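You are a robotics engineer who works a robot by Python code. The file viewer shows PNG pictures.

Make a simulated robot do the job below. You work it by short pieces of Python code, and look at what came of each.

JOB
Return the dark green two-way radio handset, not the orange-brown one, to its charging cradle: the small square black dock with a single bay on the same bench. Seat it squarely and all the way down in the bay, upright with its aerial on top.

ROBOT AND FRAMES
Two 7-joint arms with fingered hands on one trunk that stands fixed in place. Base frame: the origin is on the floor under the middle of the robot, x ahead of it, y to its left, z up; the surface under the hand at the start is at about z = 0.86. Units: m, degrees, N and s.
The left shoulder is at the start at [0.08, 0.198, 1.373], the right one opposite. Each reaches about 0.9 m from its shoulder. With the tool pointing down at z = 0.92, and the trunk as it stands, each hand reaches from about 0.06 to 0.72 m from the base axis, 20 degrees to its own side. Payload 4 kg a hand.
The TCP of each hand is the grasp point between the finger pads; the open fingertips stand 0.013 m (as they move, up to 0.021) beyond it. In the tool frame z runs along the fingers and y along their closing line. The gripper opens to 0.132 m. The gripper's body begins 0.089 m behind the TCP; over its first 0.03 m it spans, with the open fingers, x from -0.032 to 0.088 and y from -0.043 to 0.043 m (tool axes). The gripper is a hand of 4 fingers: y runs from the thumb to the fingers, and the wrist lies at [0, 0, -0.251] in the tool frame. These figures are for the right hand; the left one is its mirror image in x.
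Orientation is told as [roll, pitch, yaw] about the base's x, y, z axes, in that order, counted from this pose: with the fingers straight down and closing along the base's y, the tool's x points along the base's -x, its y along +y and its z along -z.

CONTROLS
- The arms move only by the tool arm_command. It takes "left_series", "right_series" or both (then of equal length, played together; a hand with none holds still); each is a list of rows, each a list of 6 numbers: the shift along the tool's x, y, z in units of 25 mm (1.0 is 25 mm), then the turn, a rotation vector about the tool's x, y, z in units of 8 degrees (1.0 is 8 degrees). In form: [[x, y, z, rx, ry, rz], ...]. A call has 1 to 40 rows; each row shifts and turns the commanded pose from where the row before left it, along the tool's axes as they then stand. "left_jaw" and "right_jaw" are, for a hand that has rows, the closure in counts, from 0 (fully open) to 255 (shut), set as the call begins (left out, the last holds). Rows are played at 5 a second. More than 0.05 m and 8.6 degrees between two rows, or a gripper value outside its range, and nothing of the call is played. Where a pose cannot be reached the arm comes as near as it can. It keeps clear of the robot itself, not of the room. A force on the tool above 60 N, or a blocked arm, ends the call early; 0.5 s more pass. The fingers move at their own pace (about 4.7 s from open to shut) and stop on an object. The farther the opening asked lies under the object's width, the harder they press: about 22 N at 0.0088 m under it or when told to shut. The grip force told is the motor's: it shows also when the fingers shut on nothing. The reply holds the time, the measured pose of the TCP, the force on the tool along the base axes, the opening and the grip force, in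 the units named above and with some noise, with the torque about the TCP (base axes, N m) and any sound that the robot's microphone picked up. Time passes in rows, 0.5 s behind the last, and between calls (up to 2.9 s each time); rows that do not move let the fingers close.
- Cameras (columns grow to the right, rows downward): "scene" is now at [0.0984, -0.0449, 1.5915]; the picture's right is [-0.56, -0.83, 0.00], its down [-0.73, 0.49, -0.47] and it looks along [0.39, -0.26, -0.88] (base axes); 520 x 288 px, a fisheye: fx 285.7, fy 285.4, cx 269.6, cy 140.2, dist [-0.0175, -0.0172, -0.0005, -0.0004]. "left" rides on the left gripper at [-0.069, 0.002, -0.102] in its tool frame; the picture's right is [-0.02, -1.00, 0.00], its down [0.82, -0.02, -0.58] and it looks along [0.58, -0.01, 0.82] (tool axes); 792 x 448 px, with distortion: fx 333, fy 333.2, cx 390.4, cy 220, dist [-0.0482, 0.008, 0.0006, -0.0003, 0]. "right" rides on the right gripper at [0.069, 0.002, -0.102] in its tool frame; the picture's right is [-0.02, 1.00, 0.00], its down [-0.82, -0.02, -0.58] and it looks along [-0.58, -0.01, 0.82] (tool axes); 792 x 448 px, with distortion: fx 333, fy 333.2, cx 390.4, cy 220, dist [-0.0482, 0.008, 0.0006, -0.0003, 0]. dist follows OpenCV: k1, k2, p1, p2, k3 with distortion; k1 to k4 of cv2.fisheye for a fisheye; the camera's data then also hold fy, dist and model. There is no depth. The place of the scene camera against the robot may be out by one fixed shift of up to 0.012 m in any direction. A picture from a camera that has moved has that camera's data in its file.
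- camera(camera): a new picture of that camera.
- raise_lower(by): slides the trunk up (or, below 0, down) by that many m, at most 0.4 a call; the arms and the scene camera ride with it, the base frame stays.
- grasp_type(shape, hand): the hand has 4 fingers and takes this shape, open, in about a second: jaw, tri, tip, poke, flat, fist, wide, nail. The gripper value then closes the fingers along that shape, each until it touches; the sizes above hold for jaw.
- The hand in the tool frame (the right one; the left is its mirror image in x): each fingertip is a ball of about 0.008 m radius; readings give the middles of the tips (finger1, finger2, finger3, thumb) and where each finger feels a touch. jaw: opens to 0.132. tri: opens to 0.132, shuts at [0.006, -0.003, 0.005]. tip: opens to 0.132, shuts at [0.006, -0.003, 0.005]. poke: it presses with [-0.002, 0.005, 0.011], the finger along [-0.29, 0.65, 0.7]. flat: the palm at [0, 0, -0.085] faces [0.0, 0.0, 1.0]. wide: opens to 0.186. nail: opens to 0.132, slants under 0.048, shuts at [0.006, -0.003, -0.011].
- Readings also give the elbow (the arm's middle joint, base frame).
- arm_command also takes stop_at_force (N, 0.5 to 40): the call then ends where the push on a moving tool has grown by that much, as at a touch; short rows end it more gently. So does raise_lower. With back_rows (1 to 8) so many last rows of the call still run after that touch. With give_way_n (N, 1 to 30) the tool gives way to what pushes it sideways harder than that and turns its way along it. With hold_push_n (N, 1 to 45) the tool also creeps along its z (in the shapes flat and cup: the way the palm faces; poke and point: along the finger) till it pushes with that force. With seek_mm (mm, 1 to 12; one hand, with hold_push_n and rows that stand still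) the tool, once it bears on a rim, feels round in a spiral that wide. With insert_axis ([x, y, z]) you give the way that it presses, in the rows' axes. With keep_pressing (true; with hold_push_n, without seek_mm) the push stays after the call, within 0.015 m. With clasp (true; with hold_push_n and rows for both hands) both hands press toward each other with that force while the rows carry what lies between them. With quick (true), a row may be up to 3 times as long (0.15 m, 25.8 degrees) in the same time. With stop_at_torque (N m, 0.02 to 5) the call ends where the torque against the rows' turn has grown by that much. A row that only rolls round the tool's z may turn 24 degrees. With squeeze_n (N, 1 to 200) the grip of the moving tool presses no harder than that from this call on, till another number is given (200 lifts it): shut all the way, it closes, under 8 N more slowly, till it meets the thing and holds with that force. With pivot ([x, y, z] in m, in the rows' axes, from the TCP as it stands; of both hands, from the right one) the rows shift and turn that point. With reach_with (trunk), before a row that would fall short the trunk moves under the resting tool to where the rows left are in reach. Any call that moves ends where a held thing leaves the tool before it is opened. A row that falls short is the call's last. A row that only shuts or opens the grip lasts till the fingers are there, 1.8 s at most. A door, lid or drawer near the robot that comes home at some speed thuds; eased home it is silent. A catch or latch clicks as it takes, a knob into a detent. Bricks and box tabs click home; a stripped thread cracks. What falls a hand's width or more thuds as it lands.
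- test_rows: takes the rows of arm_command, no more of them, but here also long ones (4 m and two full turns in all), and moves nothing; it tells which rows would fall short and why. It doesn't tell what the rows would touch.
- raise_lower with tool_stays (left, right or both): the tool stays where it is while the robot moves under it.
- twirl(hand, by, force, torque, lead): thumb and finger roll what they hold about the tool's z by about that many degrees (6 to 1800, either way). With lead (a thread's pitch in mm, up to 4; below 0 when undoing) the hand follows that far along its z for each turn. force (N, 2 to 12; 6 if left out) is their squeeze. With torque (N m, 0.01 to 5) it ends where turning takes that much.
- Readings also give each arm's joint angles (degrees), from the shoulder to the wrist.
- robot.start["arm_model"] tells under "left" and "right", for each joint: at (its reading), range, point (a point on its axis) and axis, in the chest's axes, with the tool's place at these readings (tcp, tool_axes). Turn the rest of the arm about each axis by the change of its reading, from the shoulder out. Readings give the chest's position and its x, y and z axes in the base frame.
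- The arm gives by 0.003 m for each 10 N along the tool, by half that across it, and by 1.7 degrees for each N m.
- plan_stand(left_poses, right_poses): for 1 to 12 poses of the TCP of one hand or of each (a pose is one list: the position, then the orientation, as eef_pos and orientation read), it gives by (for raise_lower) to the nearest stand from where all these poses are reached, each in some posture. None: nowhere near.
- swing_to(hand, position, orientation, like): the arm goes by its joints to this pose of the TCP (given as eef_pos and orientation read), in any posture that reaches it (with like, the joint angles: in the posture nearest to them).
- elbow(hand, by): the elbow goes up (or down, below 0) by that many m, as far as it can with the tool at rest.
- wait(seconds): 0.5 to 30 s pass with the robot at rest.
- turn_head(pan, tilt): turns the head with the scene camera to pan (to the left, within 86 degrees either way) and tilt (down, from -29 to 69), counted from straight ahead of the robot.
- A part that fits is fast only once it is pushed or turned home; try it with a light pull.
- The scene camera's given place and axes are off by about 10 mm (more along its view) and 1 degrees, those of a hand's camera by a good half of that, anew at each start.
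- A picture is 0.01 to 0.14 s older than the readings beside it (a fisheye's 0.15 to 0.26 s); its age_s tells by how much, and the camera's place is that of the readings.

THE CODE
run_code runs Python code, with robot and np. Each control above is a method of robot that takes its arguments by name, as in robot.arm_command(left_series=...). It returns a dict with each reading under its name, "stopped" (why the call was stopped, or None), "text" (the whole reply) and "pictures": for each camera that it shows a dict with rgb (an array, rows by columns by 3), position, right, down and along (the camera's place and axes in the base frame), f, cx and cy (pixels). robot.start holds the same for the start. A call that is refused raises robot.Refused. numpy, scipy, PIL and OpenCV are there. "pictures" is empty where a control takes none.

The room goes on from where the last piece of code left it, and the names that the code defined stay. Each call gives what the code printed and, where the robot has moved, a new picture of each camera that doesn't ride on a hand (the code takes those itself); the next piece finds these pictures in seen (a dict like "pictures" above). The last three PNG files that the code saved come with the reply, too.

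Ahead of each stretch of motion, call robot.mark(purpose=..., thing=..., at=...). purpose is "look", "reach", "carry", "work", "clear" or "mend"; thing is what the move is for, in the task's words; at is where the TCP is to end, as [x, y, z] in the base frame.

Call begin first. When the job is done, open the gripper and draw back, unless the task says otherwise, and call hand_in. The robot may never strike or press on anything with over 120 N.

Request:
begin()

```text
The code runs in /workdir/runs/start0.
clock: 0.0
left_eef_pos: [0.6355, 0.0038, 1.1488]
left_orientation: [0.1, 0.1, 0.0]
left_wrist_force: [0.2, -0.6, -0.2]
left_torque: [0.02, 0.02, 0.0]
left_gripper_width: 0.132
left_gripper_force: 0.0
left_shape: jaw
left_fingertips: [[-0.0178, 0.074, 0.0055], [0.0181, 0.0736, 0.0052], [0.0185, -0.0733, 0.0054], [-0.0174, -0.0747, 0.0057]]
left_joint angles: [-19.2, 49.6, 39.1, 28.2, 110.1, 159.3, -140.7]
left_elbow: [0.3582, 0.102, 1.2975]
right_eef_pos: [0.4358, -0.3489, 1.0569]
right_orientation: [0.0, -0.1, -0.2]
right_wrist_force: [0.1, 0.5, 0.2]
right_torque: [0.0, 0.01, -0.01]
right_gripper_width: 0.1321
right_gripper_force: 0.1
right_shape: jaw
right_fingertips: [[0.0179, 0.0734, 0.0051], [-0.0175, 0.0741, 0.0055], [-0.0181, -0.0739, 0.0049], [0.0178, -0.0738, 0.0051]]
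right_joint angles: [23.1, -26.0, 95.5, 48.7, 105.8, 163.9, -7.2]
right_elbow: [0.1697, -0.2371, 1.198]
trunk travel left (down, up): [-0.783, 0.057]
chest position: [0.0051, -0.001, 1.3743]
chest axes: [[1.0, -0.0004, -0.0027], [0.0004, 1.0, 0.001], [0.0027, -0.001, 1.0]]
head pan, tilt: [-34.0, 61.8]
at 0 s; pictures: scene
```

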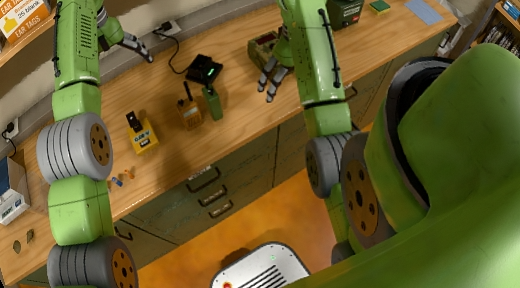

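```python
from PIL import Image
import cv2, json
print(robot.start.keys())
print(robot.start['arm_model'])
P={}
for c in ['scene','left','right']:
    r=robot.camera(camera=c)
    p=r['pictures'][c]; P[c]=p
    print(c,{k:v for k,v in p.items() if k!='rgb'})
    im=Image.fromarray(p['rgb'])
    s=3 if c=='scene' else 2
    im.resize((im.width*s,im.height*s),Image.LANCZOS).save(c+'.png')
```

```text
dict_keys(['stopped', 'text', 'clock', 'left_eef_pos', 'left_orientation', 'left_wrist_force', 'left_torque', 'left_gripper_width', 'left_gripper_force', 'left_shape', 'left_fingertips', 'left_joint angles', 'left_elbow', 'right_eef_pos', 'right_orientation', 'right_wrist_force', 'right_torque', 'right_gripper_width', 'right_gripper_force', 'right_shape', 'right_fingertips', 'right_joint angles', 'right_elbow', 'trunk travel left (down, up)', 'chest position', 'chest axes', 'head pan, tilt', 'pictures', 'arm_model'])
{'left': {'at': [-19.21, 49.63, 39.08, 28.2, 110.06, 159.27, -140.73], 'range': [[-107.0, 107.0], [-66.0, 124.0], [-26.0, 95.0], [2.0, 147.0], [-164.0, 164.0], [-164.0, 164.0], [-172.0, 172.0]], 'point': [[0.076, 0.199, 0.1002], [0.0763, 0.1989, 0.0002], [0.1974, 0.1567, -0.1083], [0.3566, 0.1012, -0.0755], [0.4542, 0.0672, -0.0632], [0.6287, 0.0064, 0.0313], [0.629, 0.0064, -0.0387]], 'axis': [[-0.0027, 0.001, 1.0], [-0.329, -0.9443, 0.0], [-0.329, -0.9443, 0.0], [-0.329, -0.9443, 0.0], [-0.8409, 0.2929, -0.4551], [-0.6725, 0.5488, 0.4966], [-0.0044, 0.001, 1.0]], 'slides': [False, False, False, False, False, False, False], 'tcp': [0.6298, 0.0062, -0.2201], 'tool_axes': [[-1.0, 0.0003, -0.0044], [0.0003, 1.0, -0.001], [0.0044, -0.001, -1.0]]}, 'right': {'at': [23.06, -25.99, 95.52, 48.73, 105.83, 163.91, -7.22], 'range': [[-107.0, 107.0], [-66.0, 124.0], [-26.0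, 95.0], [2.0, 147.0], [-164.0, 164.0], [-164.0, 164.0], [-172.0, 172.0]], 'point': [[0.076, -0.1961, 0.1006], [0.0763, -0.1962, 0.0005], [0.009, -0.1675, -0.1506], [0.1654, -0.2341, -0.1751], [0.2602, -0.2744, -0.1603], [0.4281, -0.3459, -0.0615], [0.4285, -0.346, -0.1315]], 'axis': [[0.0027, -0.001, -1.0], [-0.3916, -0.9201, -0.0002], [-0.3916, -0.9201, -0.0002], [-0.3916, -0.9201, -0.0002], [0.8091, -0.3445, 0.476], [0.8622, -0.1101, -0.4945], [0.0064, -0.0016, -1.0]], 'slides': [False, False, False, False, False, False, False], 'tcp': [0.4297, -0.3463, -0.3129], 'tool_axes': [[-1.0, 0.0006, -0.0064], [0.0006, 1.0, -0.0016], [0.0064, -0.0016, -1.0]]}}
scene {'position': array([ 0.0984, -0.0449,  1.5915]), 'right': array([-5.598e-01, -8.286e-01,  7.000e-04]), 'down': array([-0.7317,  0.4939, -0.4699]), 'along': array([ 0.389 , -0.2635, -0.8827]), 'f': 285.7, 'cx': 269.6, 'cy': 140.2, 'fy': 285.4, 'dist': array([-0.0175, -0.0172, -0.0005, -0.0004]), 'model': 'fisheye', 'age_s': 0.216}
left {'position': array([0.7058, 0.0043, 1.2512]), 'right': array([ 0.0259, -0.9997, -0.0016]), 'down': array([-0.8149, -0.022 ,  0.5792]), 'along': array([-0.579 , -0.0138, -0.8152]), 'f': 333.0, 'cx': 390.4, 'cy': 220.0, 'fy': 333.2, 'dist': array([-0.0482,  0.008 ,  0.0006, -0.0003,  0.    ]), 'model': 'radial', 'age_s': 0.042}
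right {'position': array([ 0.3672, -0.3446,  1.1612]), 'right': array([0.026 , 0.9997, 0.001 ]), 'down': array([ 0.8152, -0.0218,  0.5788]), 'along': array([ 0.5786, -0.0142, -0.8155]), 'f': 333.0, 'cx': 390.4, 'cy': 220.0, 'fy': 333.2, 'dist': array([-0.0482,  0.008 ,  0.0006, -0.0003,  0.    ]), 'model': 'radial', 'age_s': 0.045}
at 0 s; pictures: scene.png, left.png, right.png
```

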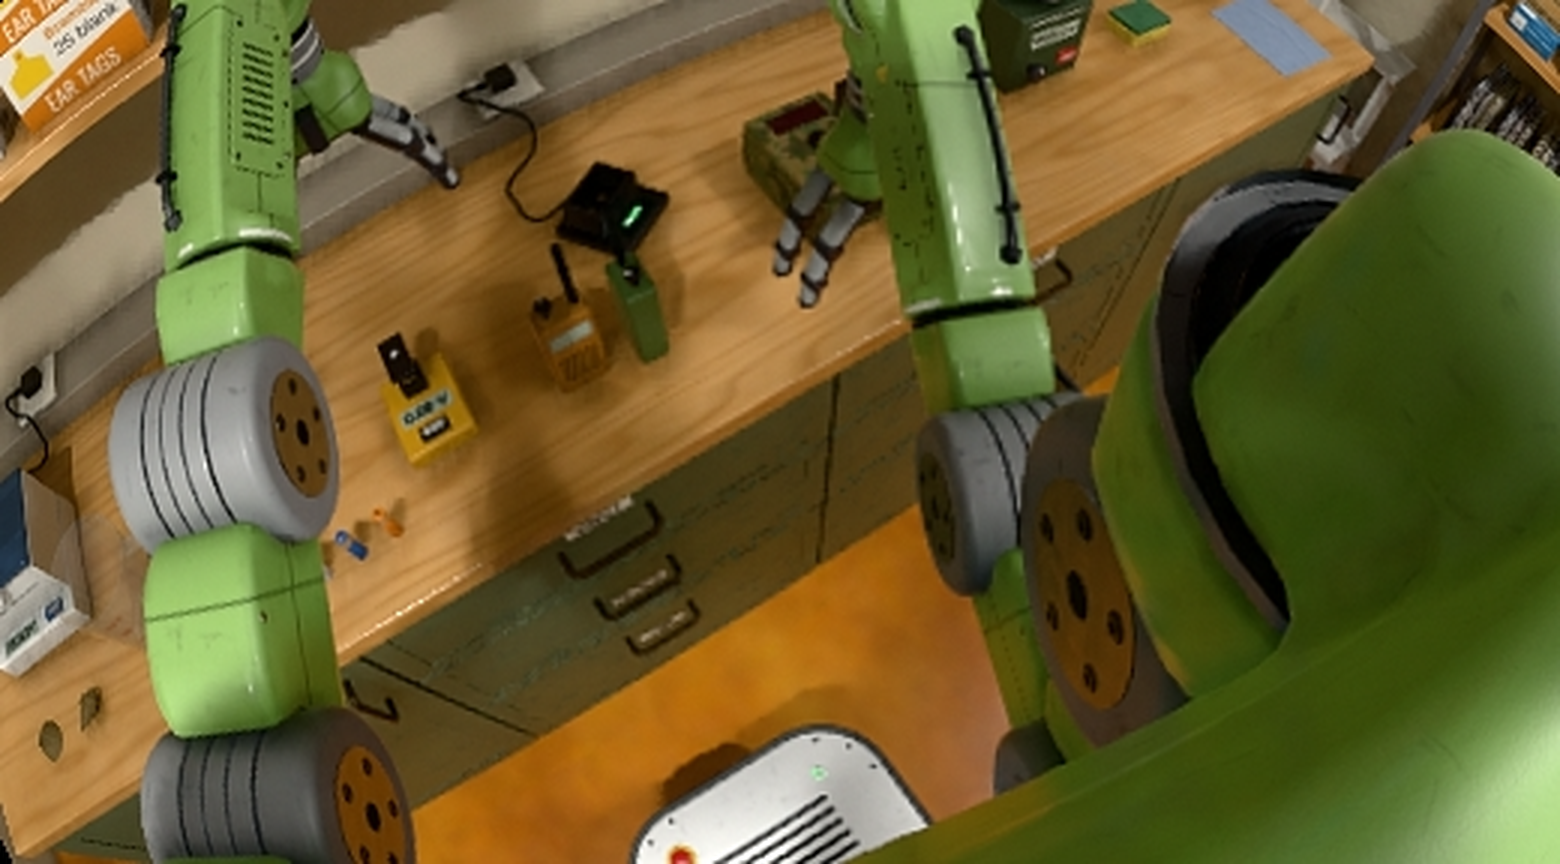

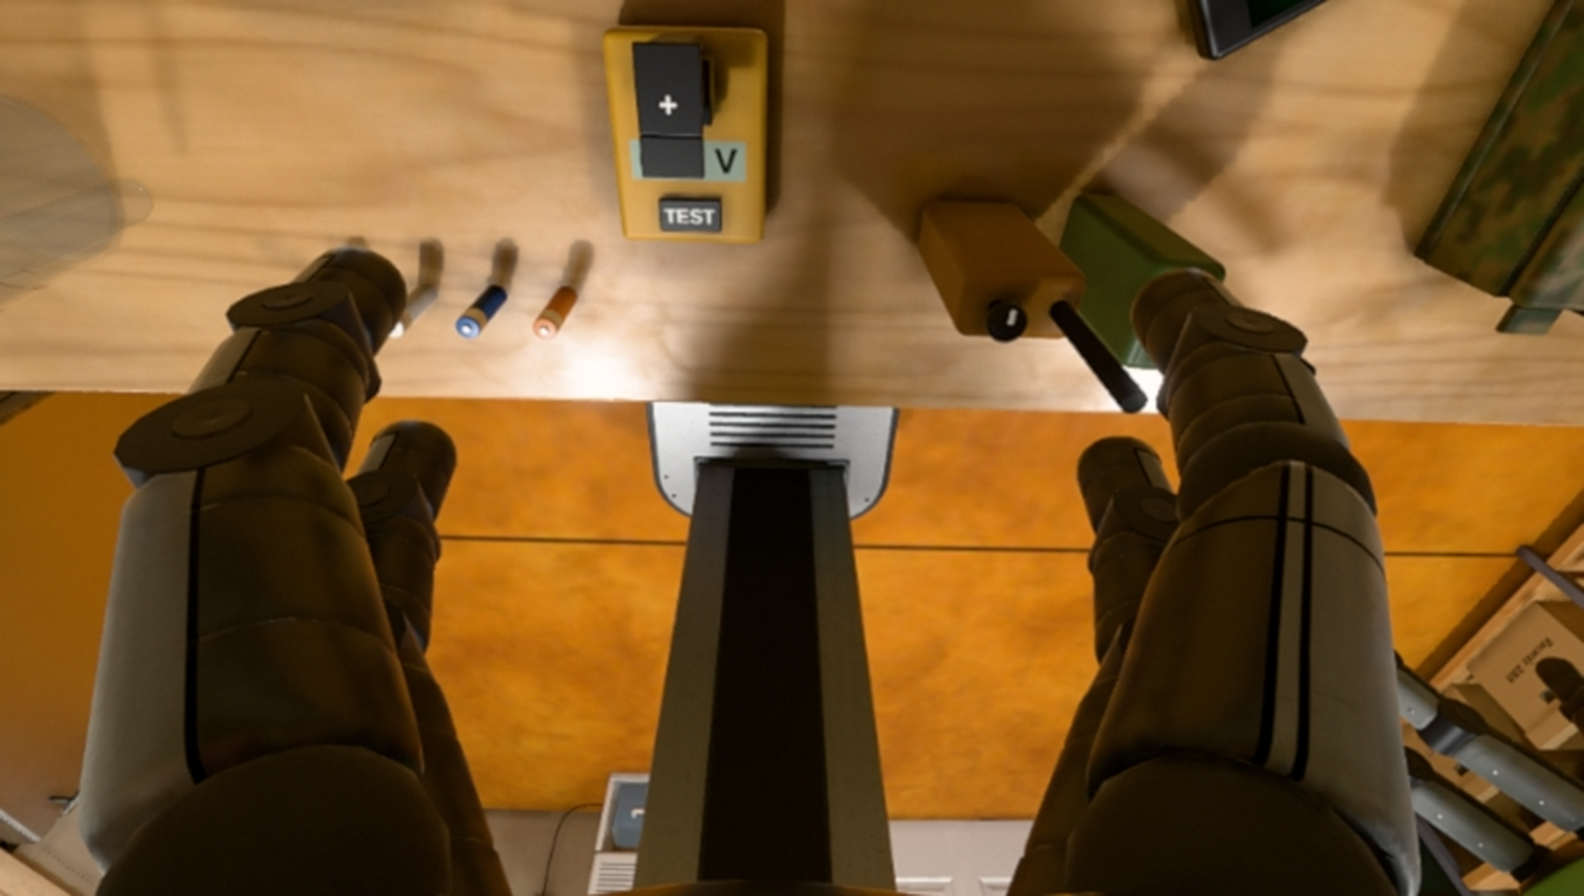

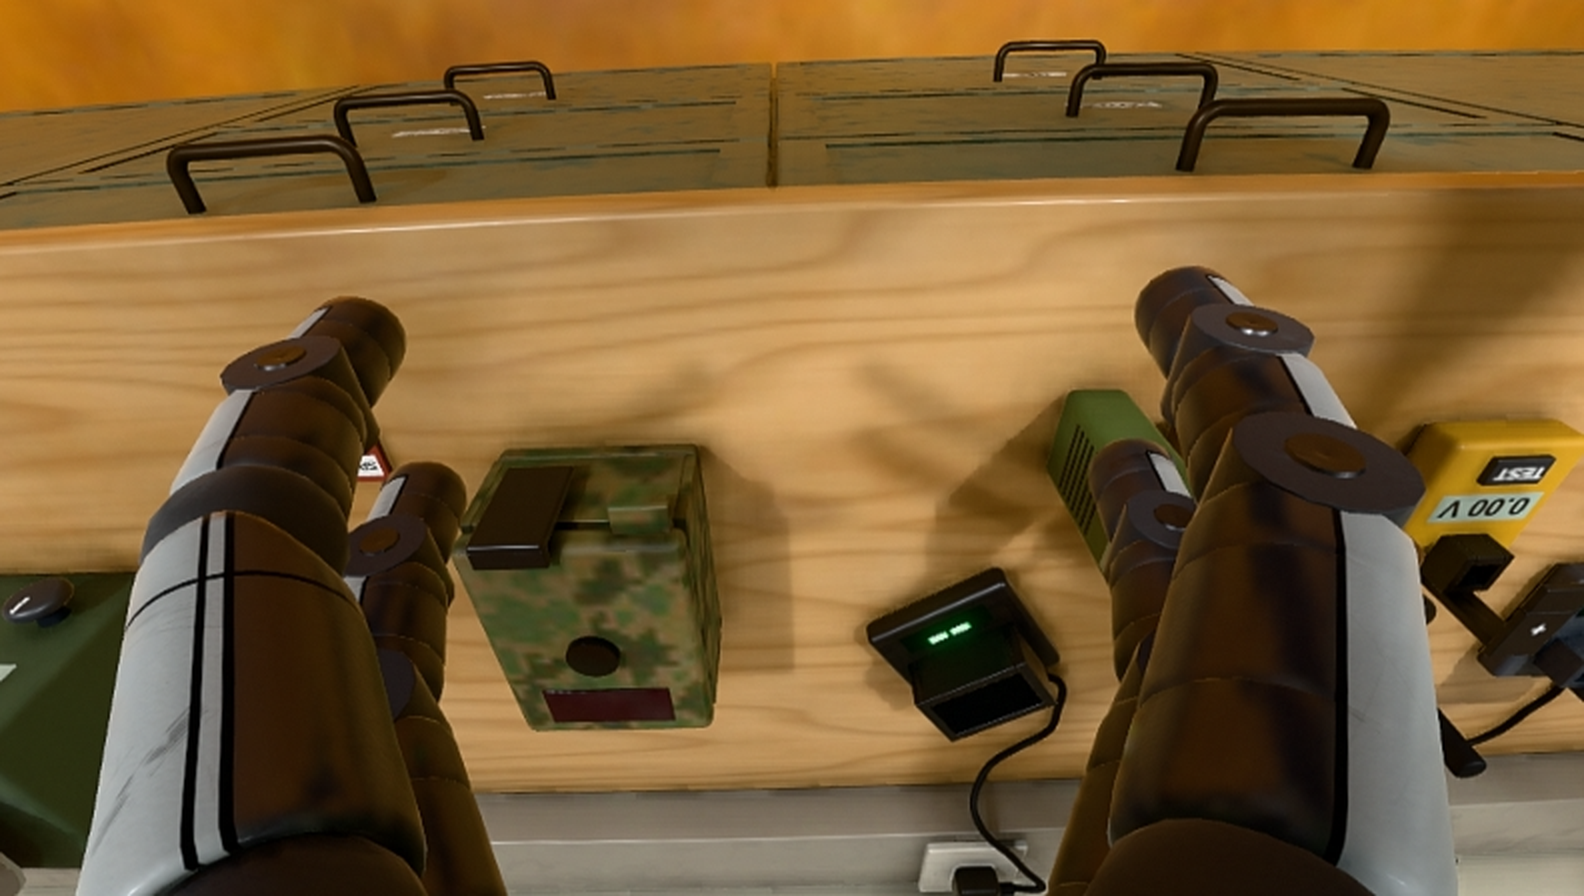

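```python
from scipy.spatial.transform import Rotation as Rot
def grab(c,n=1):
    ims=[]
    for i in range(n):
        p=robot.camera(camera=c)['pictures'][c]; ims.append(p['rgb'].astype(float))
    p=dict(p); p['rgb']=np.mean(ims,0); return p
def ray(p,u,v):
    K=np.array([[p['f'],0,p['cx']],[0,p['fy'],p['cy']],[0,0,1.]])
    pt=np.array([[[u,v]]],float)
    if p['model']=='fisheye': q=cv2.fisheye.undistortPoints(pt,K,np.array(p['dist'],float))
    else: q=cv2.undistortPointsIter(pt,K,np.array(p['dist'],float),None,None,(3,100,1e-10))
    x,y=q[0,0]; d=x*p['right']+y*p['down']+p['along']; return d/np.linalg.norm(d)
def hit(p,u,v,z):
    d=ray(p,u,v); return p['position']+d*(z-p['position'][2])/d[2]
def proj(p,X):
    X=np.atleast_2d(X)-p['position']; C=np.stack([X@p['right'],X@p['down'],X@p['along']],1)
    K=np.array([[p['f'],0,p['cx']],[0,p['fy'],p['cy']],[0,0,1.]])
    if p['model']=='fisheye': q,_=cv2.fisheye.projectPoints(C[None],np.zeros(3),np.zeros(3),K,np.array(p['dist'],float))
    else: q,_=cv2.projectPoints(C,np.zeros(3),np.zeros(3),K,np.array(p['dist'],float))
    return q.reshape(-1,2)
def tri(obs):
    A=np.zeros((3,3));b=np.zeros(3)
    for p,u,v in obs:
        d=ray(p,u,v);M=np.eye(3)-np.outer(d,d);A+=M;b+=M@p['position']
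    X=np.linalg.solve(A,b)
    return X,[np.round(proj(p,X)[0]-[u,v],1) for p,u,v in obs]
from PIL import ImageDraw
def crop(p,box,s,name,gamma=0.6,segs=None,step=10):
    x0,y0,x1,y1=box
    a=np.clip(p['rgb'][y0:y1,x0:x1].astype(float)/255,0,1)**gamma*255
    im=Image.fromarray(a.astype(np.uint8)).resize(((x1-x0)*s,(y1-y0)*s),Image.BICUBIC)
    d=ImageDraw.Draw(im)
    for x in range((x0//step+1)*step,x1,step):
        X=(x-x0+.5)*s; d.line([X,0,X,8],fill='cyan'); d.text((X+2,8),str(x),fill='cyan')
    for y in range((y0//step+1)*step,y1,step):
        Y=(y-y0+.5)*s; d.line([0,Y,8,Y],fill='cyan'); d.text((10,Y-4),str(y),fill='cyan')
    if segs is not None:
        for A,B in segs:
            q=proj(p,np.linspace(A,B,8)); q=(q-[x0,y0]+.5)*s
            d.line([tuple(t) for t in q],fill='red',width=1)
    im.save(name)
S0=grab('scene',8);L0=grab('left',4);R0=grab('right',4)
crop(S0,(160,40,250,140),10,'a.png')
crop(R0,(410,180,620,400),5,'b.png',0.5)
crop(L0,(440,0,680,220),5,'c.png')
```

```text
at 0 s; pictures: a.png, b.png, c.png
```

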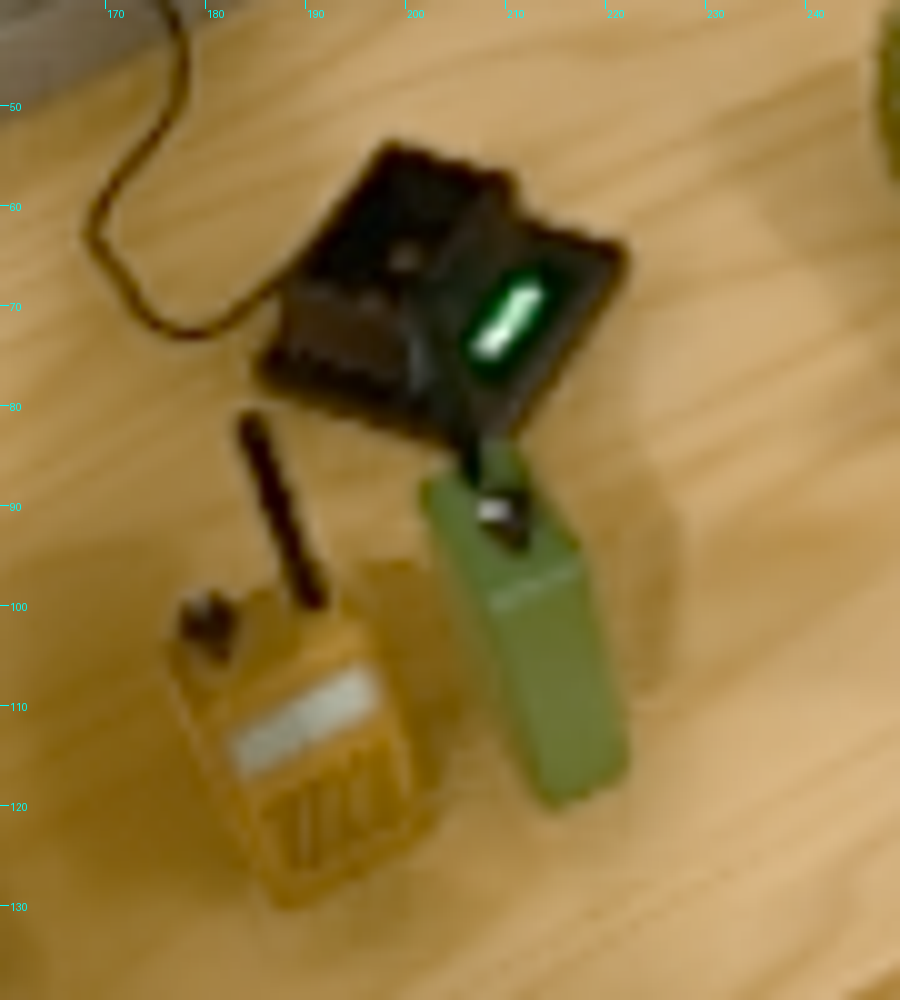

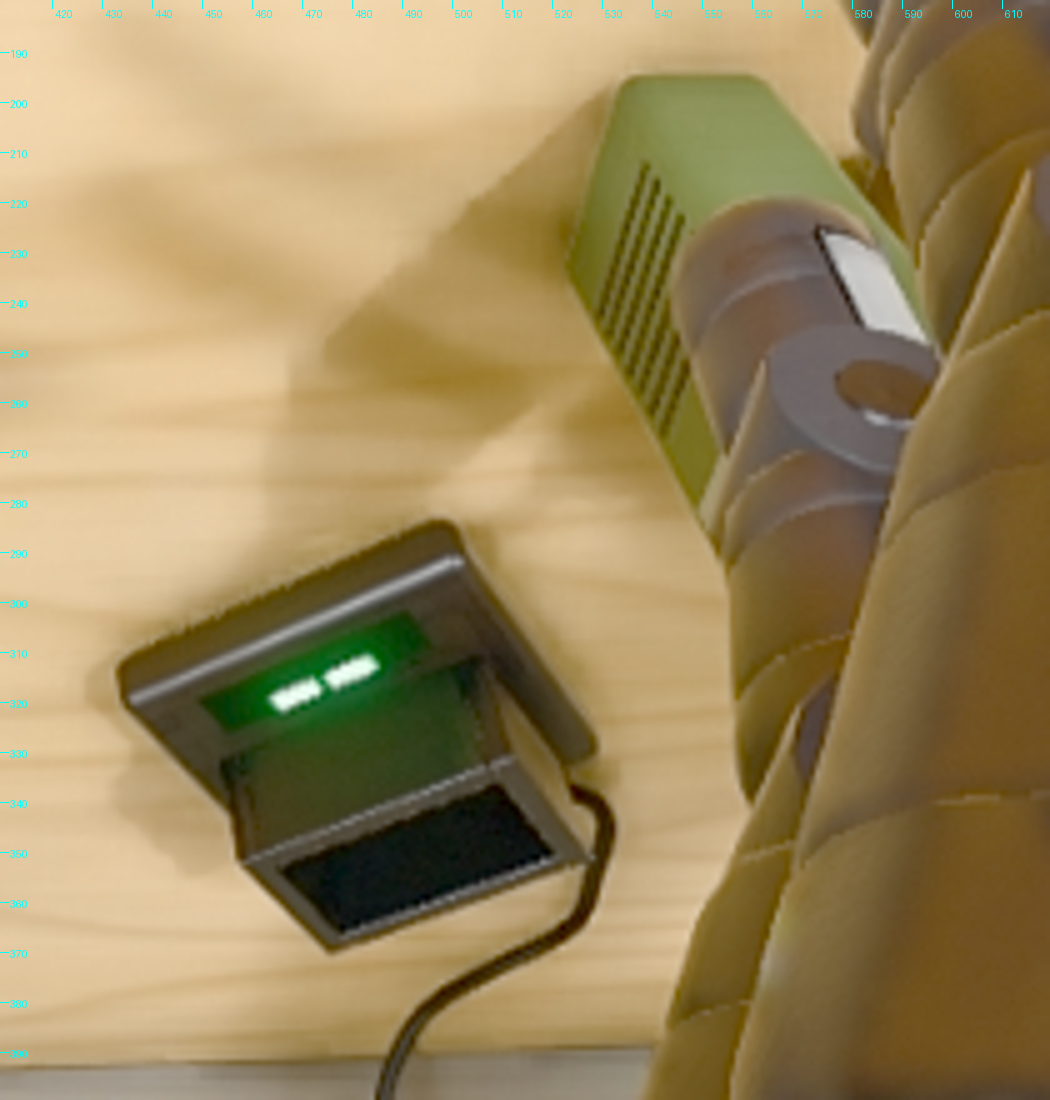

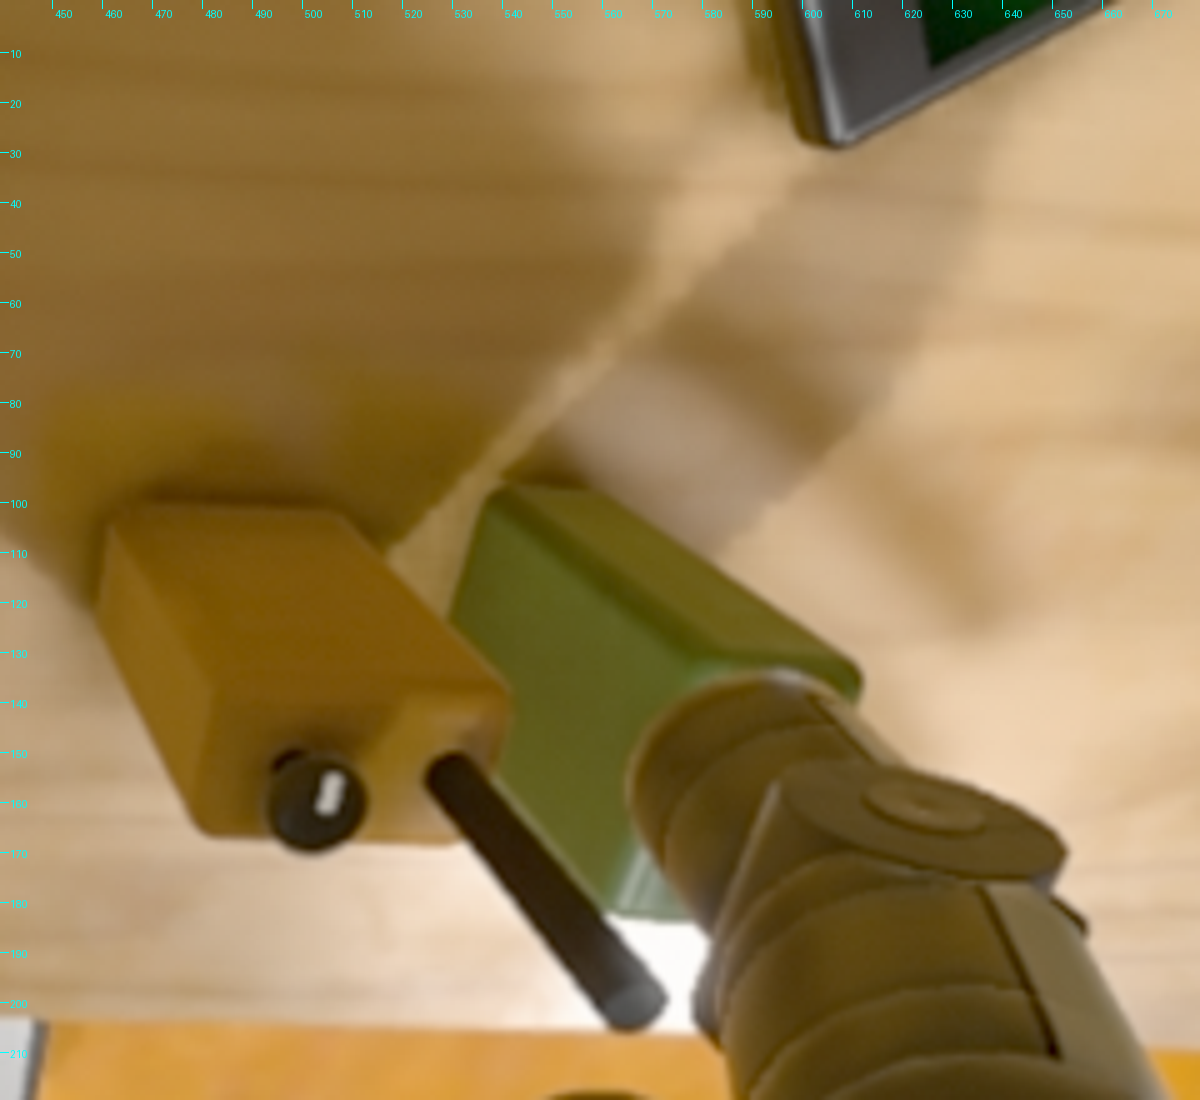

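```python
np.set_printoptions(precision=4,suppress=True)
print('plate corner',tri([(R0,501,291.5),(L0,607.5,27)]))
print('plate corner 2',tri([(R0,435,319.5),(S0,221.5,64)]))
print('led',tri([(R0,474.3,316.2),(S0,210.3,71.3)]))
print('orange aerial tip',tri([(L0,566,200.5),(S0,184.3,81.3),(R0,734,383)]))
print('orange aerial base',tri([(L0,530,154.5),(S0,191,99.5)]))
print('orange knob',tri([(L0,503,160.5),(S0,180,101)]))
print('TEST',tri([(L0,345,108),(R0,758,234.5),(S0,144.6,143)]),tri([(L0,345,108),(R0,758,234.5)]))
for z in (0.855,0.86,0.865):
    print(z)
    print('green foot R',[hit(R0,*q,z) for q in [(533.5,194.5),(562,194.5),(522.5,233)]])
    print('green foot L',[hit(L0,*q,z) for q in [(537,97),(560,97.5)]])
    print('green foot S',[hit(S0,*q,z) for q in [(214,121),(223,116.5)]])
    print('orange foot L',[hit(L0,*q,z) for q in [(461,100.5),(508,102),(459,122)]])
for z in (0.89,0.90,0.91,0.92):
    print(z,'bay outer',[hit(R0,*q,z) for q in [(457.5,351.5),(511.5,331),(528.5,351),(475.5,370)]])
    print(z,'bay inner',[hit(R0,*q,z) for q in [(466,353.5),(509.5,336.3),(520.5,350),(477.5,366)]])
    print(z,'S',[hit(S0,*q,z) for q in [(211,57),(200.5,70.5),(187.5,67),(198.5,53.3)]])
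for z in (0.95,0.96,0.97,0.98):
    print(z,'green top L',[hit(L0,*q,z) for q in [(579,131),(613,132),(561,183)]])
    print(z,'green top S',[hit(S0,*q,z) for q in [(201,87.5),(210.5,83),(208.5,100.5),(218,95.5)]])
    print(z,'orange top L',[hit(L0,*q,z) for q in [(482,137),(543,138),(478,167)]])
```

```text
plate corner (array([ 0.6828, -0.214 ,  0.8758]), [array([ 0.1, -0.1]), array([ 0.2, -0.1])])
plate corner 2 (array([ 0.7665, -0.2918,  0.8561]), [array([-1.1,  2.8]), array([-0. ,  1.2])])
led (array([ 0.7473, -0.2396,  0.8679]), [array([-1.1,  3.5]), array([0.1, 1.4])])
orange aerial tip (array([ 0.5878, -0.1202,  1.0558]), [array([-1.3, -1. ]), array([0.7, 1.7]), array([0.5, 8. ])])
orange aerial base (array([ 0.5891, -0.1201,  0.9835]), [array([-0.1, -0. ]), array([ 0., -0.])])
orange knob (array([ 0.59  , -0.0911,  0.9996]), [array([-0.5,  0. ]), array([ 0.1, -0.1])])
TEST (array([0.597 , 0.0543, 0.8917]), [array([-3.2, -0.3]), array([0.4, 6.4]), array([2.2, 1.6])]) (array([0.5932, 0.053 , 0.8866]), [array([-1.3,  1.7]), array([-2.7,  0.9])])
0.855
green foot R [array([ 0.5548, -0.1946,  0.855 ]), array([ 0.5555, -0.1631,  0.855 ]), array([ 0.6072, -0.196 ,  0.855 ])]
green foot L [array([ 0.6056, -0.1694,  0.855 ]), array([ 0.6062, -0.1969,  0.855 ])]
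green foot S [array([ 0.5742, -0.1605,  0.855 ]), array([ 0.5725, -0.1918,  0.855 ])]
orange foot L [array([ 0.5982, -0.0806,  0.855 ]), array([ 0.5984, -0.1364,  0.855 ]), array([ 0.5724, -0.0819,  0.855 ])]
0.86
green foot R [array([ 0.5517, -0.197 ,  0.86  ]), array([ 0.5524, -0.1661,  0.86  ]), array([ 0.6032, -0.1984,  0.86  ])]
green foot L [array([ 0.6068, -0.1672,  0.86  ]), array([ 0.6074, -0.1944,  0.86  ])]
green foot S [array([ 0.5709, -0.1597,  0.86  ]), array([ 0.5693, -0.1908,  0.86  ])]
orange foot L [array([ 0.5995, -0.0795,  0.86  ]), array([ 0.5998, -0.1346,  0.86  ]), array([ 0.5741, -0.0808,  0.86  ])]
0.865
green foot R [array([ 0.5487, -0.1995,  0.865 ]), array([ 0.5493, -0.1691,  0.865 ]), array([ 0.5993, -0.2008,  0.865 ])]
green foot L [array([ 0.6081, -0.165 ,  0.865 ]), array([ 0.6087, -0.1918,  0.865 ])]
green foot S [array([ 0.5677, -0.1589,  0.865 ]), array([ 0.5661, -0.1898,  0.865 ])]
orange foot L [array([ 0.6009, -0.0785,  0.865 ]), array([ 0.6011, -0.1328,  0.865 ]), array([ 0.5758, -0.0797,  0.865 ])]
0.89 bay outer [array([ 0.7884, -0.2609,  0.89  ]), array([ 0.7445, -0.1932,  0.89  ]), array([ 0.7919, -0.1598,  0.89  ]), array([ 0.8376, -0.2292,  0.89  ])]
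0.89 bay inner [array([ 0.7938, -0.2484,  0.89  ]), array([ 0.756 , -0.1937,  0.89  ]), array([ 0.7889, -0.1718,  0.89  ]), array([ 0.8269, -0.2277,  0.89  ])]
0.89 S [array([ 0.7936, -0.2691,  0.89  ]), array([ 0.7574, -0.2106,  0.89  ]), array([ 0.8012, -0.1803,  0.89  ]), array([ 0.8392, -0.2409,  0.89  ])]
0.9 bay outer [array([ 0.7729, -0.264 ,  0.9   ]), array([ 0.7305, -0.1988,  0.9   ]), array([ 0.7762, -0.1666,  0.9   ]), array([ 0.8203, -0.2335,  0.9   ])]
0.9 bay inner [array([ 0.7781, -0.2519,  0.9   ]), array([ 0.7417, -0.1992,  0.9   ]), array([ 0.7733, -0.1782,  0.9   ]), array([ 0.8099, -0.232 ,  0.9   ])]
0.9 S [array([ 0.7837, -0.2659,  0.9   ]), array([ 0.7481, -0.2082,  0.9   ]), array([ 0.7912, -0.1783,  0.9   ]), array([ 0.8286, -0.2381,  0.9   ])]
0.91 bay outer [array([ 0.7574, -0.2671,  0.91  ]), array([ 0.7166, -0.2044,  0.91  ]), array([ 0.7606, -0.1734,  0.91  ]), array([ 0.8029, -0.2378,  0.91  ])]
0.91 bay inner [array([ 0.7624, -0.2555,  0.91  ]), array([ 0.7273, -0.2048,  0.91  ]), array([ 0.7578, -0.1846,  0.91  ]), array([ 0.793 , -0.2363,  0.91  ])]
0.91 S [array([ 0.7738, -0.2627,  0.91  ]), array([ 0.7387, -0.2058,  0.91  ]), array([ 0.7812, -0.1764,  0.91  ]), array([ 0.818 , -0.2354,  0.91  ])]
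0.92 bay outer [array([ 0.7418, -0.2702,  0.92  ]), array([ 0.7027, -0.2099,  0.92  ]), array([ 0.7449, -0.1802,  0.92  ]), array([ 0.7856, -0.242 ,  0.92  ])]
0.92 bay inner [array([ 0.7466, -0.259 ,  0.92  ]), array([ 0.713 , -0.2104,  0.92  ]), array([ 0.7422, -0.1909,  0.92  ]), array([ 0.776 , -0.2406,  0.92  ])]
0.92 S [array([ 0.7639, -0.2595,  0.92  ]), array([ 0.7293, -0.2035,  0.92  ]), array([ 0.7712, -0.1745,  0.92  ]), array([ 0.8075, -0.2326,  0.92  ])]
0.95 green top L [array([ 0.6   , -0.1766,  0.95  ]), array([ 0.6005, -0.2102,  0.95  ]), array([ 0.5439, -0.177 ,  0.95  ])]
0.95 green top S [array([ 0.6383, -0.1679,  0.95  ]), array([ 0.6367, -0.1991,  0.95  ]), array([ 0.5825, -0.1647,  0.95  ]), array([ 0.5822, -0.1956,  0.95  ])]
0.95 orange top L [array([ 0.5907, -0.0851,  0.95  ]), array([ 0.5918, -0.1439,  0.95  ]), array([ 0.5593, -0.0868,  0.95  ])]
0.96 green top L [array([ 0.6036, -0.1706,  0.96  ]), array([ 0.604 , -0.2031,  0.96  ]), array([ 0.5493, -0.171 ,  0.96  ])]
0.96 green top S [array([ 0.6299, -0.166 ,  0.96  ]), array([ 0.6283, -0.1967,  0.96  ]), array([ 0.5749, -0.1629,  0.96  ]), array([ 0.5747, -0.1932,  0.96  ])]
0.96 orange top L [array([ 0.5945, -0.0821,  0.96  ]), array([ 0.5956, -0.139 ,  0.96  ]), array([ 0.5641, -0.0837,  0.96  ])]
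0.97 green top L [array([ 0.6071, -0.1646,  0.97  ]), array([ 0.6075, -0.1959,  0.97  ]), array([ 0.5547, -0.165 ,  0.97  ])]
0.97 green top S [array([ 0.6215, -0.1641,  0.97  ]), array([ 0.6199, -0.1943,  0.97  ]), array([ 0.5674, -0.161 ,  0.97  ]), array([ 0.5671, -0.1909,  0.97  ])]
0.97 orange top L [array([ 0.5983, -0.0792,  0.97  ]), array([ 0.5994, -0.1341,  0.97  ]), array([ 0.569 , -0.0807,  0.97  ])]
0.98 green top L [array([ 0.6106, -0.1586,  0.98  ]), array([ 0.611 , -0.1888,  0.98  ]), array([ 0.56 , -0.159,  0.98 ])]
0.98 green top S [array([ 0.6131, -0.1622,  0.98  ]), array([ 0.6115, -0.1919,  0.98  ]), array([ 0.5598, -0.1591,  0.98  ]), array([ 0.5596, -0.1885,  0.98  ])]
0.98 orange top L [array([ 0.6021, -0.0762,  0.98  ]), array([ 0.6031, -0.1292,  0.98  ]), array([ 0.5739, -0.0777,  0.98  ])]
at 0 s; pictures: none, as the robot has not moved
```

```python
crop(R0,(160,200,400,390),5,'b.png',0.7)
crop(S0,(235,10,325,110),10,'a.png')
print([hit(R0,*q,0.86) for q in [(251,224),(349,222),(361,320)]])
for z in (0.97,0.98,0.99,1.0,1.01):
    print(z,[hit(R0,*q,z) for q in [(265,365),(356,363),(226,275),(343,270)]],[hit(S0,*q,z) for q in [(247.5,41),(273,30)]])
R_ref=np.diag([-1.,1,-1])
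def ori2R(o): return Rot.from_euler('xyz',o,degrees=True).as_matrix()@R_ref
def R2ori(R): return Rot.from_matrix(R@R_ref.T).as_euler('xyz',degrees=True)
def side(az,p):
    a=np.radians(az);p=np.radians(p);h=np.array([np.cos(a),np.sin(a),0]);u=np.array([0,0,1.])
    z=h*np.cos(p)-u*np.sin(p);x=h*np.sin(p)+u*np.cos(p);return np.stack([x,np.cross(z,x),z],1)
def rows_from(poses):
    out=[]
    for (p0,R0_),(p1,R1_) in zip(poses[:-1],poses[1:]):
        d=R0_.T@(p1-p0)/0.025; r=Rot.from_matrix(R0_.T@R1_).as_rotvec(degrees=True)/8
        out.append([float(v) for v in (*d,*r)])
    return out
def line(p0,Ra,p1,Rb,n):
    rv=Rot.from_matrix(Ra.T@Rb).as_rotvec()
    return [(p0+(p1-p0)*t,Ra@Rot.from_rotvec(rv*t).as_matrix()) for t in np.linspace(0,1,n+1)]
p0=np.array(robot.start['right_eef_pos']);Rs=ori2R(robot.start['right_orientation'])
for pit in (25,30,35):
    Rg=side(90,pit);pg=np.array([0.579,-0.181,0.94]);pre=pg-Rg[:,2]*0.08+[0,0,0.03]
    Rp=side(35,pit)
    ps=line(p0,Rs,pre,Rg,16)+line(pre,Rg,pg,Rg,3)[1:]+line(pg,Rg,pg+[0,0,0.08],Rg,2)[1:]+line(pg+[0,0,0.08],Rg,np.array([0.76,-0.22,1.02]),Rp,8)[1:]+[(np.array([0.76,-0.22,0.955]),Rp)]
    print(pit,R2ori(Rg),robot.test_rows(right_series=rows_from(ps))['text'])
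```

```text
[array([ 0.5822, -0.507 ,  0.86  ]), array([ 0.5824, -0.396 ,  0.86  ]), array([ 0.7533, -0.396 ,  0.86  ])]
0.97 [array([ 0.684 , -0.4831,  0.97  ]), array([ 0.6814, -0.3878,  0.97  ]), array([ 0.5537, -0.4821,  0.97  ]), array([ 0.5502, -0.3866,  0.97  ])] [array([ 0.7103, -0.3734,  0.97  ]), array([ 0.7104, -0.4725,  0.97  ])]
0.98 [array([ 0.6675, -0.4758,  0.98  ]), array([ 0.665 , -0.3856,  0.98  ]), array([ 0.5439, -0.4749,  0.98  ]), array([ 0.5406, -0.3844,  0.98  ])] [array([ 0.7005, -0.3681,  0.98  ]), array([ 0.7005, -0.4656,  0.98  ])]
0.99 [array([ 0.6509, -0.4686,  0.99  ]), array([ 0.6486, -0.3833,  0.99  ]), array([ 0.5342, -0.4677,  0.99  ]), array([ 0.5311, -0.3822,  0.99  ])] [array([ 0.6906, -0.3628,  0.99  ]), array([ 0.6907, -0.4587,  0.99  ])]
1.0 [array([ 0.6343, -0.4613,  1.    ]), array([ 0.6321, -0.381 ,  1.    ]), array([ 0.5244, -0.4605,  1.    ]), array([ 0.5215, -0.38  ,  1.    ])] [array([ 0.6808, -0.3575,  1.    ]), array([ 0.6808, -0.4518,  1.    ])]
1.01 [array([ 0.6178, -0.4541,  1.01  ]), array([ 0.6157, -0.3788,  1.01  ]), array([ 0.5147, -0.4534,  1.01  ]), array([ 0.5119, -0.3778,  1.01  ])] [array([ 0.671 , -0.3523,  1.01  ]), array([ 0.671 , -0.4449,  1.01  ])]
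25 [  0.  65. -90.] right hand would fall short: row 1, 2, 3, 7, 8, 9, 16, 17, 18, 19, 20, 21, 22, 23, 24, 25, 26, 27, 28, 29, 30 (row 1: joint 3, 6 at its end (1 is at the shoulder); short by 0.005 m and 4.0 degrees; another posture of the arm reaches the last pose; with reach_with the robot looks for a place from which the rows are in reach)
right fingertips at the last pose, as now bent (base frame): [[0.81, -0.271, 0.97], [0.798, -0.28, 0.938], [0.713, -0.159, 0.938], [0.725, -0.15, 0.97]]
30 [  0.  60. -90.] right hand would fall short: row 1, 2, 3, 16, 17, 18, 19, 20, 21, 22, 23, 24, 25, 26, 27, 28, 29, 30 (row 1: joint 3, 6 at its end (1 is at the shoulder); short by 0.005 m and 3.0 degrees; another posture of the arm reaches the last pose; with reach_with the robot looks for a place from which the rows are in reach)
right fingertips at the last pose, as now bent (base frame): [[0.811, -0.27, 0.969], [0.797, -0.28, 0.938], [0.711, -0.159, 0.938], [0.726, -0.149, 0.969]]
35 [  0.  55. -90.] right hand would fall short: row 1, 2, 3, 17, 18, 19, 20, 21, 22, 23, 24, 25, 26, 27, 28, 29, 30 (row 1: joint 3, 6 at its end (1 is at the shoulder); short by 0.005 m and 3.0 degrees; another posture of the arm reaches the last pose; with reach_with the robot looks for a place from which the rows are in reach)
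right fingertips at the last pose, as now bent (base frame): [[0.812, -0.269, 0.968], [0.795, -0.281, 0.939], [0.71, -0.16, 0.939], [0.727, -0.148, 0.968]]
at 0 s; pictures: scene, b.png, a.png
```

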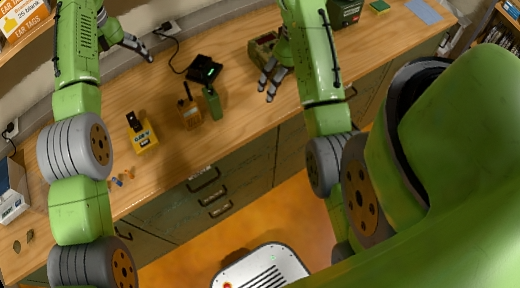

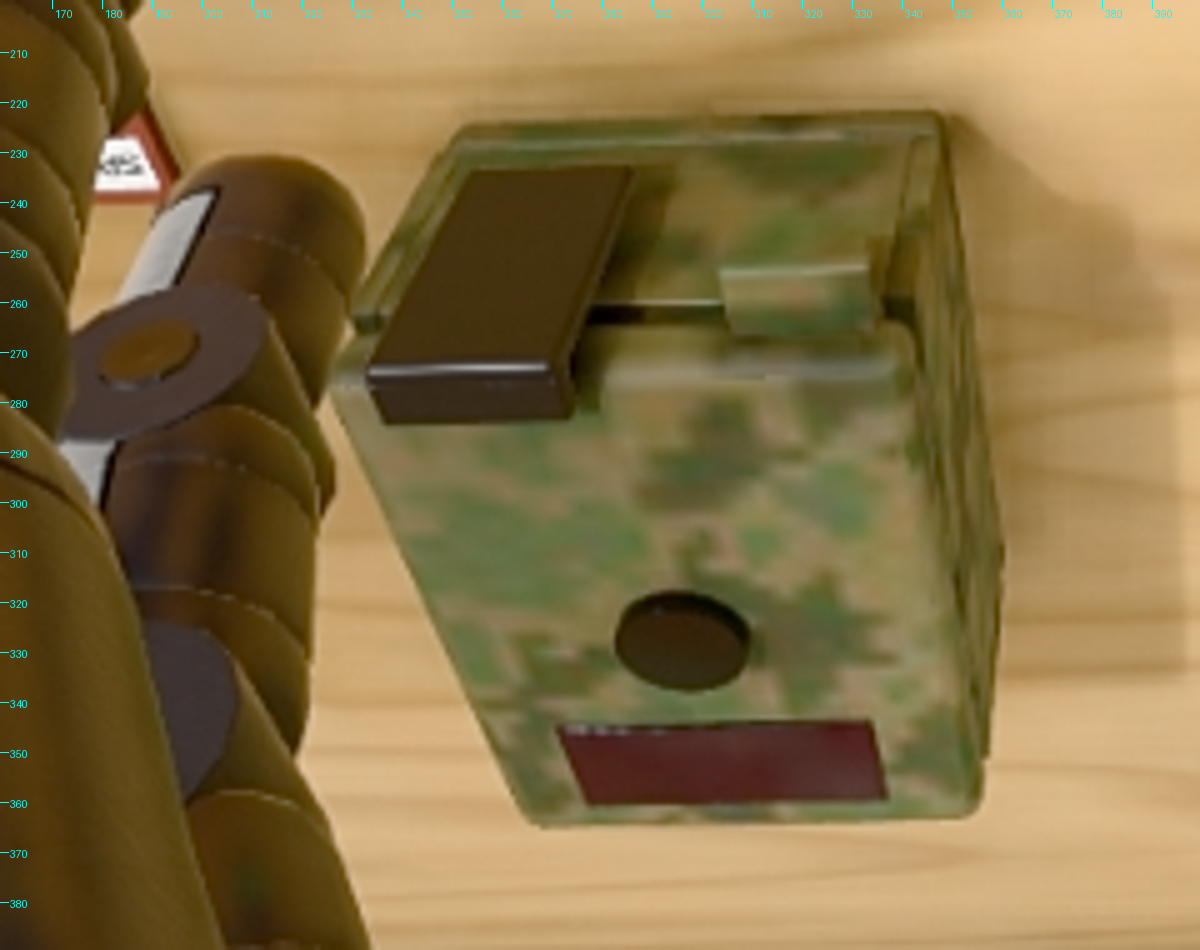

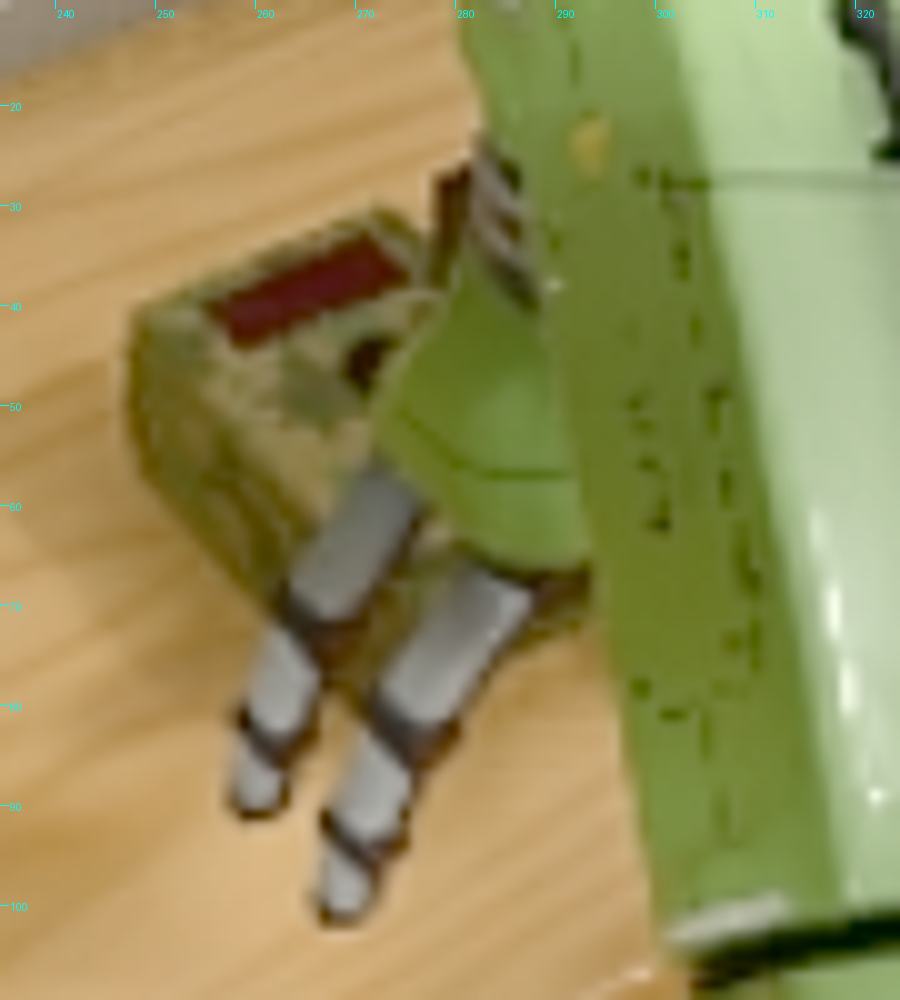

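```python
from scipy.optimize import least_squares
AM=robot.start['arm_model']
chest=np.array(robot.start['chest position']);CA=np.array(robot.start['chest axes']).T
def fk(q,hand='right',dz=0,pts=False):
    m=AM[hand];Rr=np.eye(3);t=np.zeros(3);J=[]
    for i in range(7):
        a=np.array(m['axis'][i]);a=a/np.linalg.norm(a);p=np.array(m['point'][i])
        J.append(CA@(Rr@p+t)+chest+[0,0,dz])
        Ri=Rot.from_rotvec(a*np.radians(q[i]-m['at'][i])).as_matrix()
        t=t+Rr@(p-Ri@p);Rr=Rr@Ri
    P_=CA@(Rr@np.array(m['tcp'])+t)+chest+[0,0,dz];Rt=CA@Rr@np.array(m['tool_axes']).T
    return (P_,Rt,np.array(J)) if pts else (P_,Rt)
def ik(p,R,q0,hand='right',dz=0,w=1e-4):
    rg=np.array(AM[hand]['range'])
    def f(q):
        P_,Rt=fk(q,hand,dz)
        return np.r_[(P_-p)*10,Rot.from_matrix(R.T@Rt).as_rotvec()*2,(q-q0)*w]
    s=least_squares(f,np.clip(q0,rg[:,0]+.01,rg[:,1]-.01),bounds=(rg[:,0],rg[:,1]),max_nfev=60)
    return s.x,np.linalg.norm(s.fun[:6])
q0=np.array(AM['right']['at'])
print(fk(q0,pts=True))
rng=np.random.default_rng(0);rg=np.array(AM['right']['range'])
for pit in (30,):
  for name,p,R in [('grasp',np.array([0.579,-0.181,0.94]),side(90,pit)),('place',np.array([0.76,-0.22,0.955]),side(35,pit))]:
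    print(pit,name)
    for k in range(10):
        s=q0 if k==0 else rng.uniform(rg[:,0],rg[:,1])
        q,e=ik(p,R,s)
        print(np.round(q),round(e,3))
print(robot.plan_stand(right_poses=[[0.579,-0.181,0.94,*R2ori(side(90,30))],[0.76,-0.22,0.955,*R2ori(side(35,30))]])['text'])
```

```text
(array([ 0.4338, -0.3472,  1.0599]), array([[-1.    ,  0.001 ,  0.0037],
       [ 0.001 ,  1.    , -0.0006],
       [-0.0037, -0.0006, -1.    ]]), array([[ 0.0813, -0.1972,  1.4745],
       [ 0.0813, -0.1972,  1.3744],
       [ 0.0136, -0.1684,  1.2235],
       [ 0.1699, -0.235 ,  1.1985],
       [ 0.2648, -0.2753,  1.213 ],
       [ 0.4329, -0.347 ,  1.3113],
       [ 0.4331, -0.347 ,  1.2413]]))
30 grasp
[ 21.  44. -12.  61. 164. 155. 102.] 0.475
[ 21.  44. -12.  61. 164. 155. 102.] 0.475
[  13.   17.  -12.  104. -164.  103. -172.] 1.63
[  13.   17.  -12.  104. -164.  103. -172.] 1.63
[-107.   93.   95.  147.   46.   68.   61.] 4.026
[  13.   17.  -12.  104. -164.  103. -172.] 1.63
[-107.  124.   95.  127.   49.   65.   53.] 3.941
[  13.   17.  -12.  104. -164.  103. -172.] 1.63
[  31.   26.  -12.  101. -164. -164. -172.] 4.372
[  13.   17.  -12.  104. -164.  103. -172.] 1.63
30 place
[ 11.  47. -12.  76. 164. 112. 172.] 1.455
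[ 16.  24.  47.   2.  79. -57.  19.] 0.0
[ 107.  124.   95.  135. -123.   72.   46.] 5.017
[107.  63.  95. 147. 133. -69. 172.] 5.314
[  6. 124.  95. 147. -30.  68.  58.] 5.062
[ 16.  29.  12.  48.  72. -66.  39.] 0.0
[ 11.  47. -12.  76. 164. 112. 172.] 1.455
[  -2.    2.   72.    2.  164.   20. -102.] 1.146
[ 16.  25.  22.  39.  73. -65.  36.] 0.0
[  16.   38.  -12.   66. -148.   68. -172.] 0.069
by: -0.3
at 0 s; pictures: scene
```

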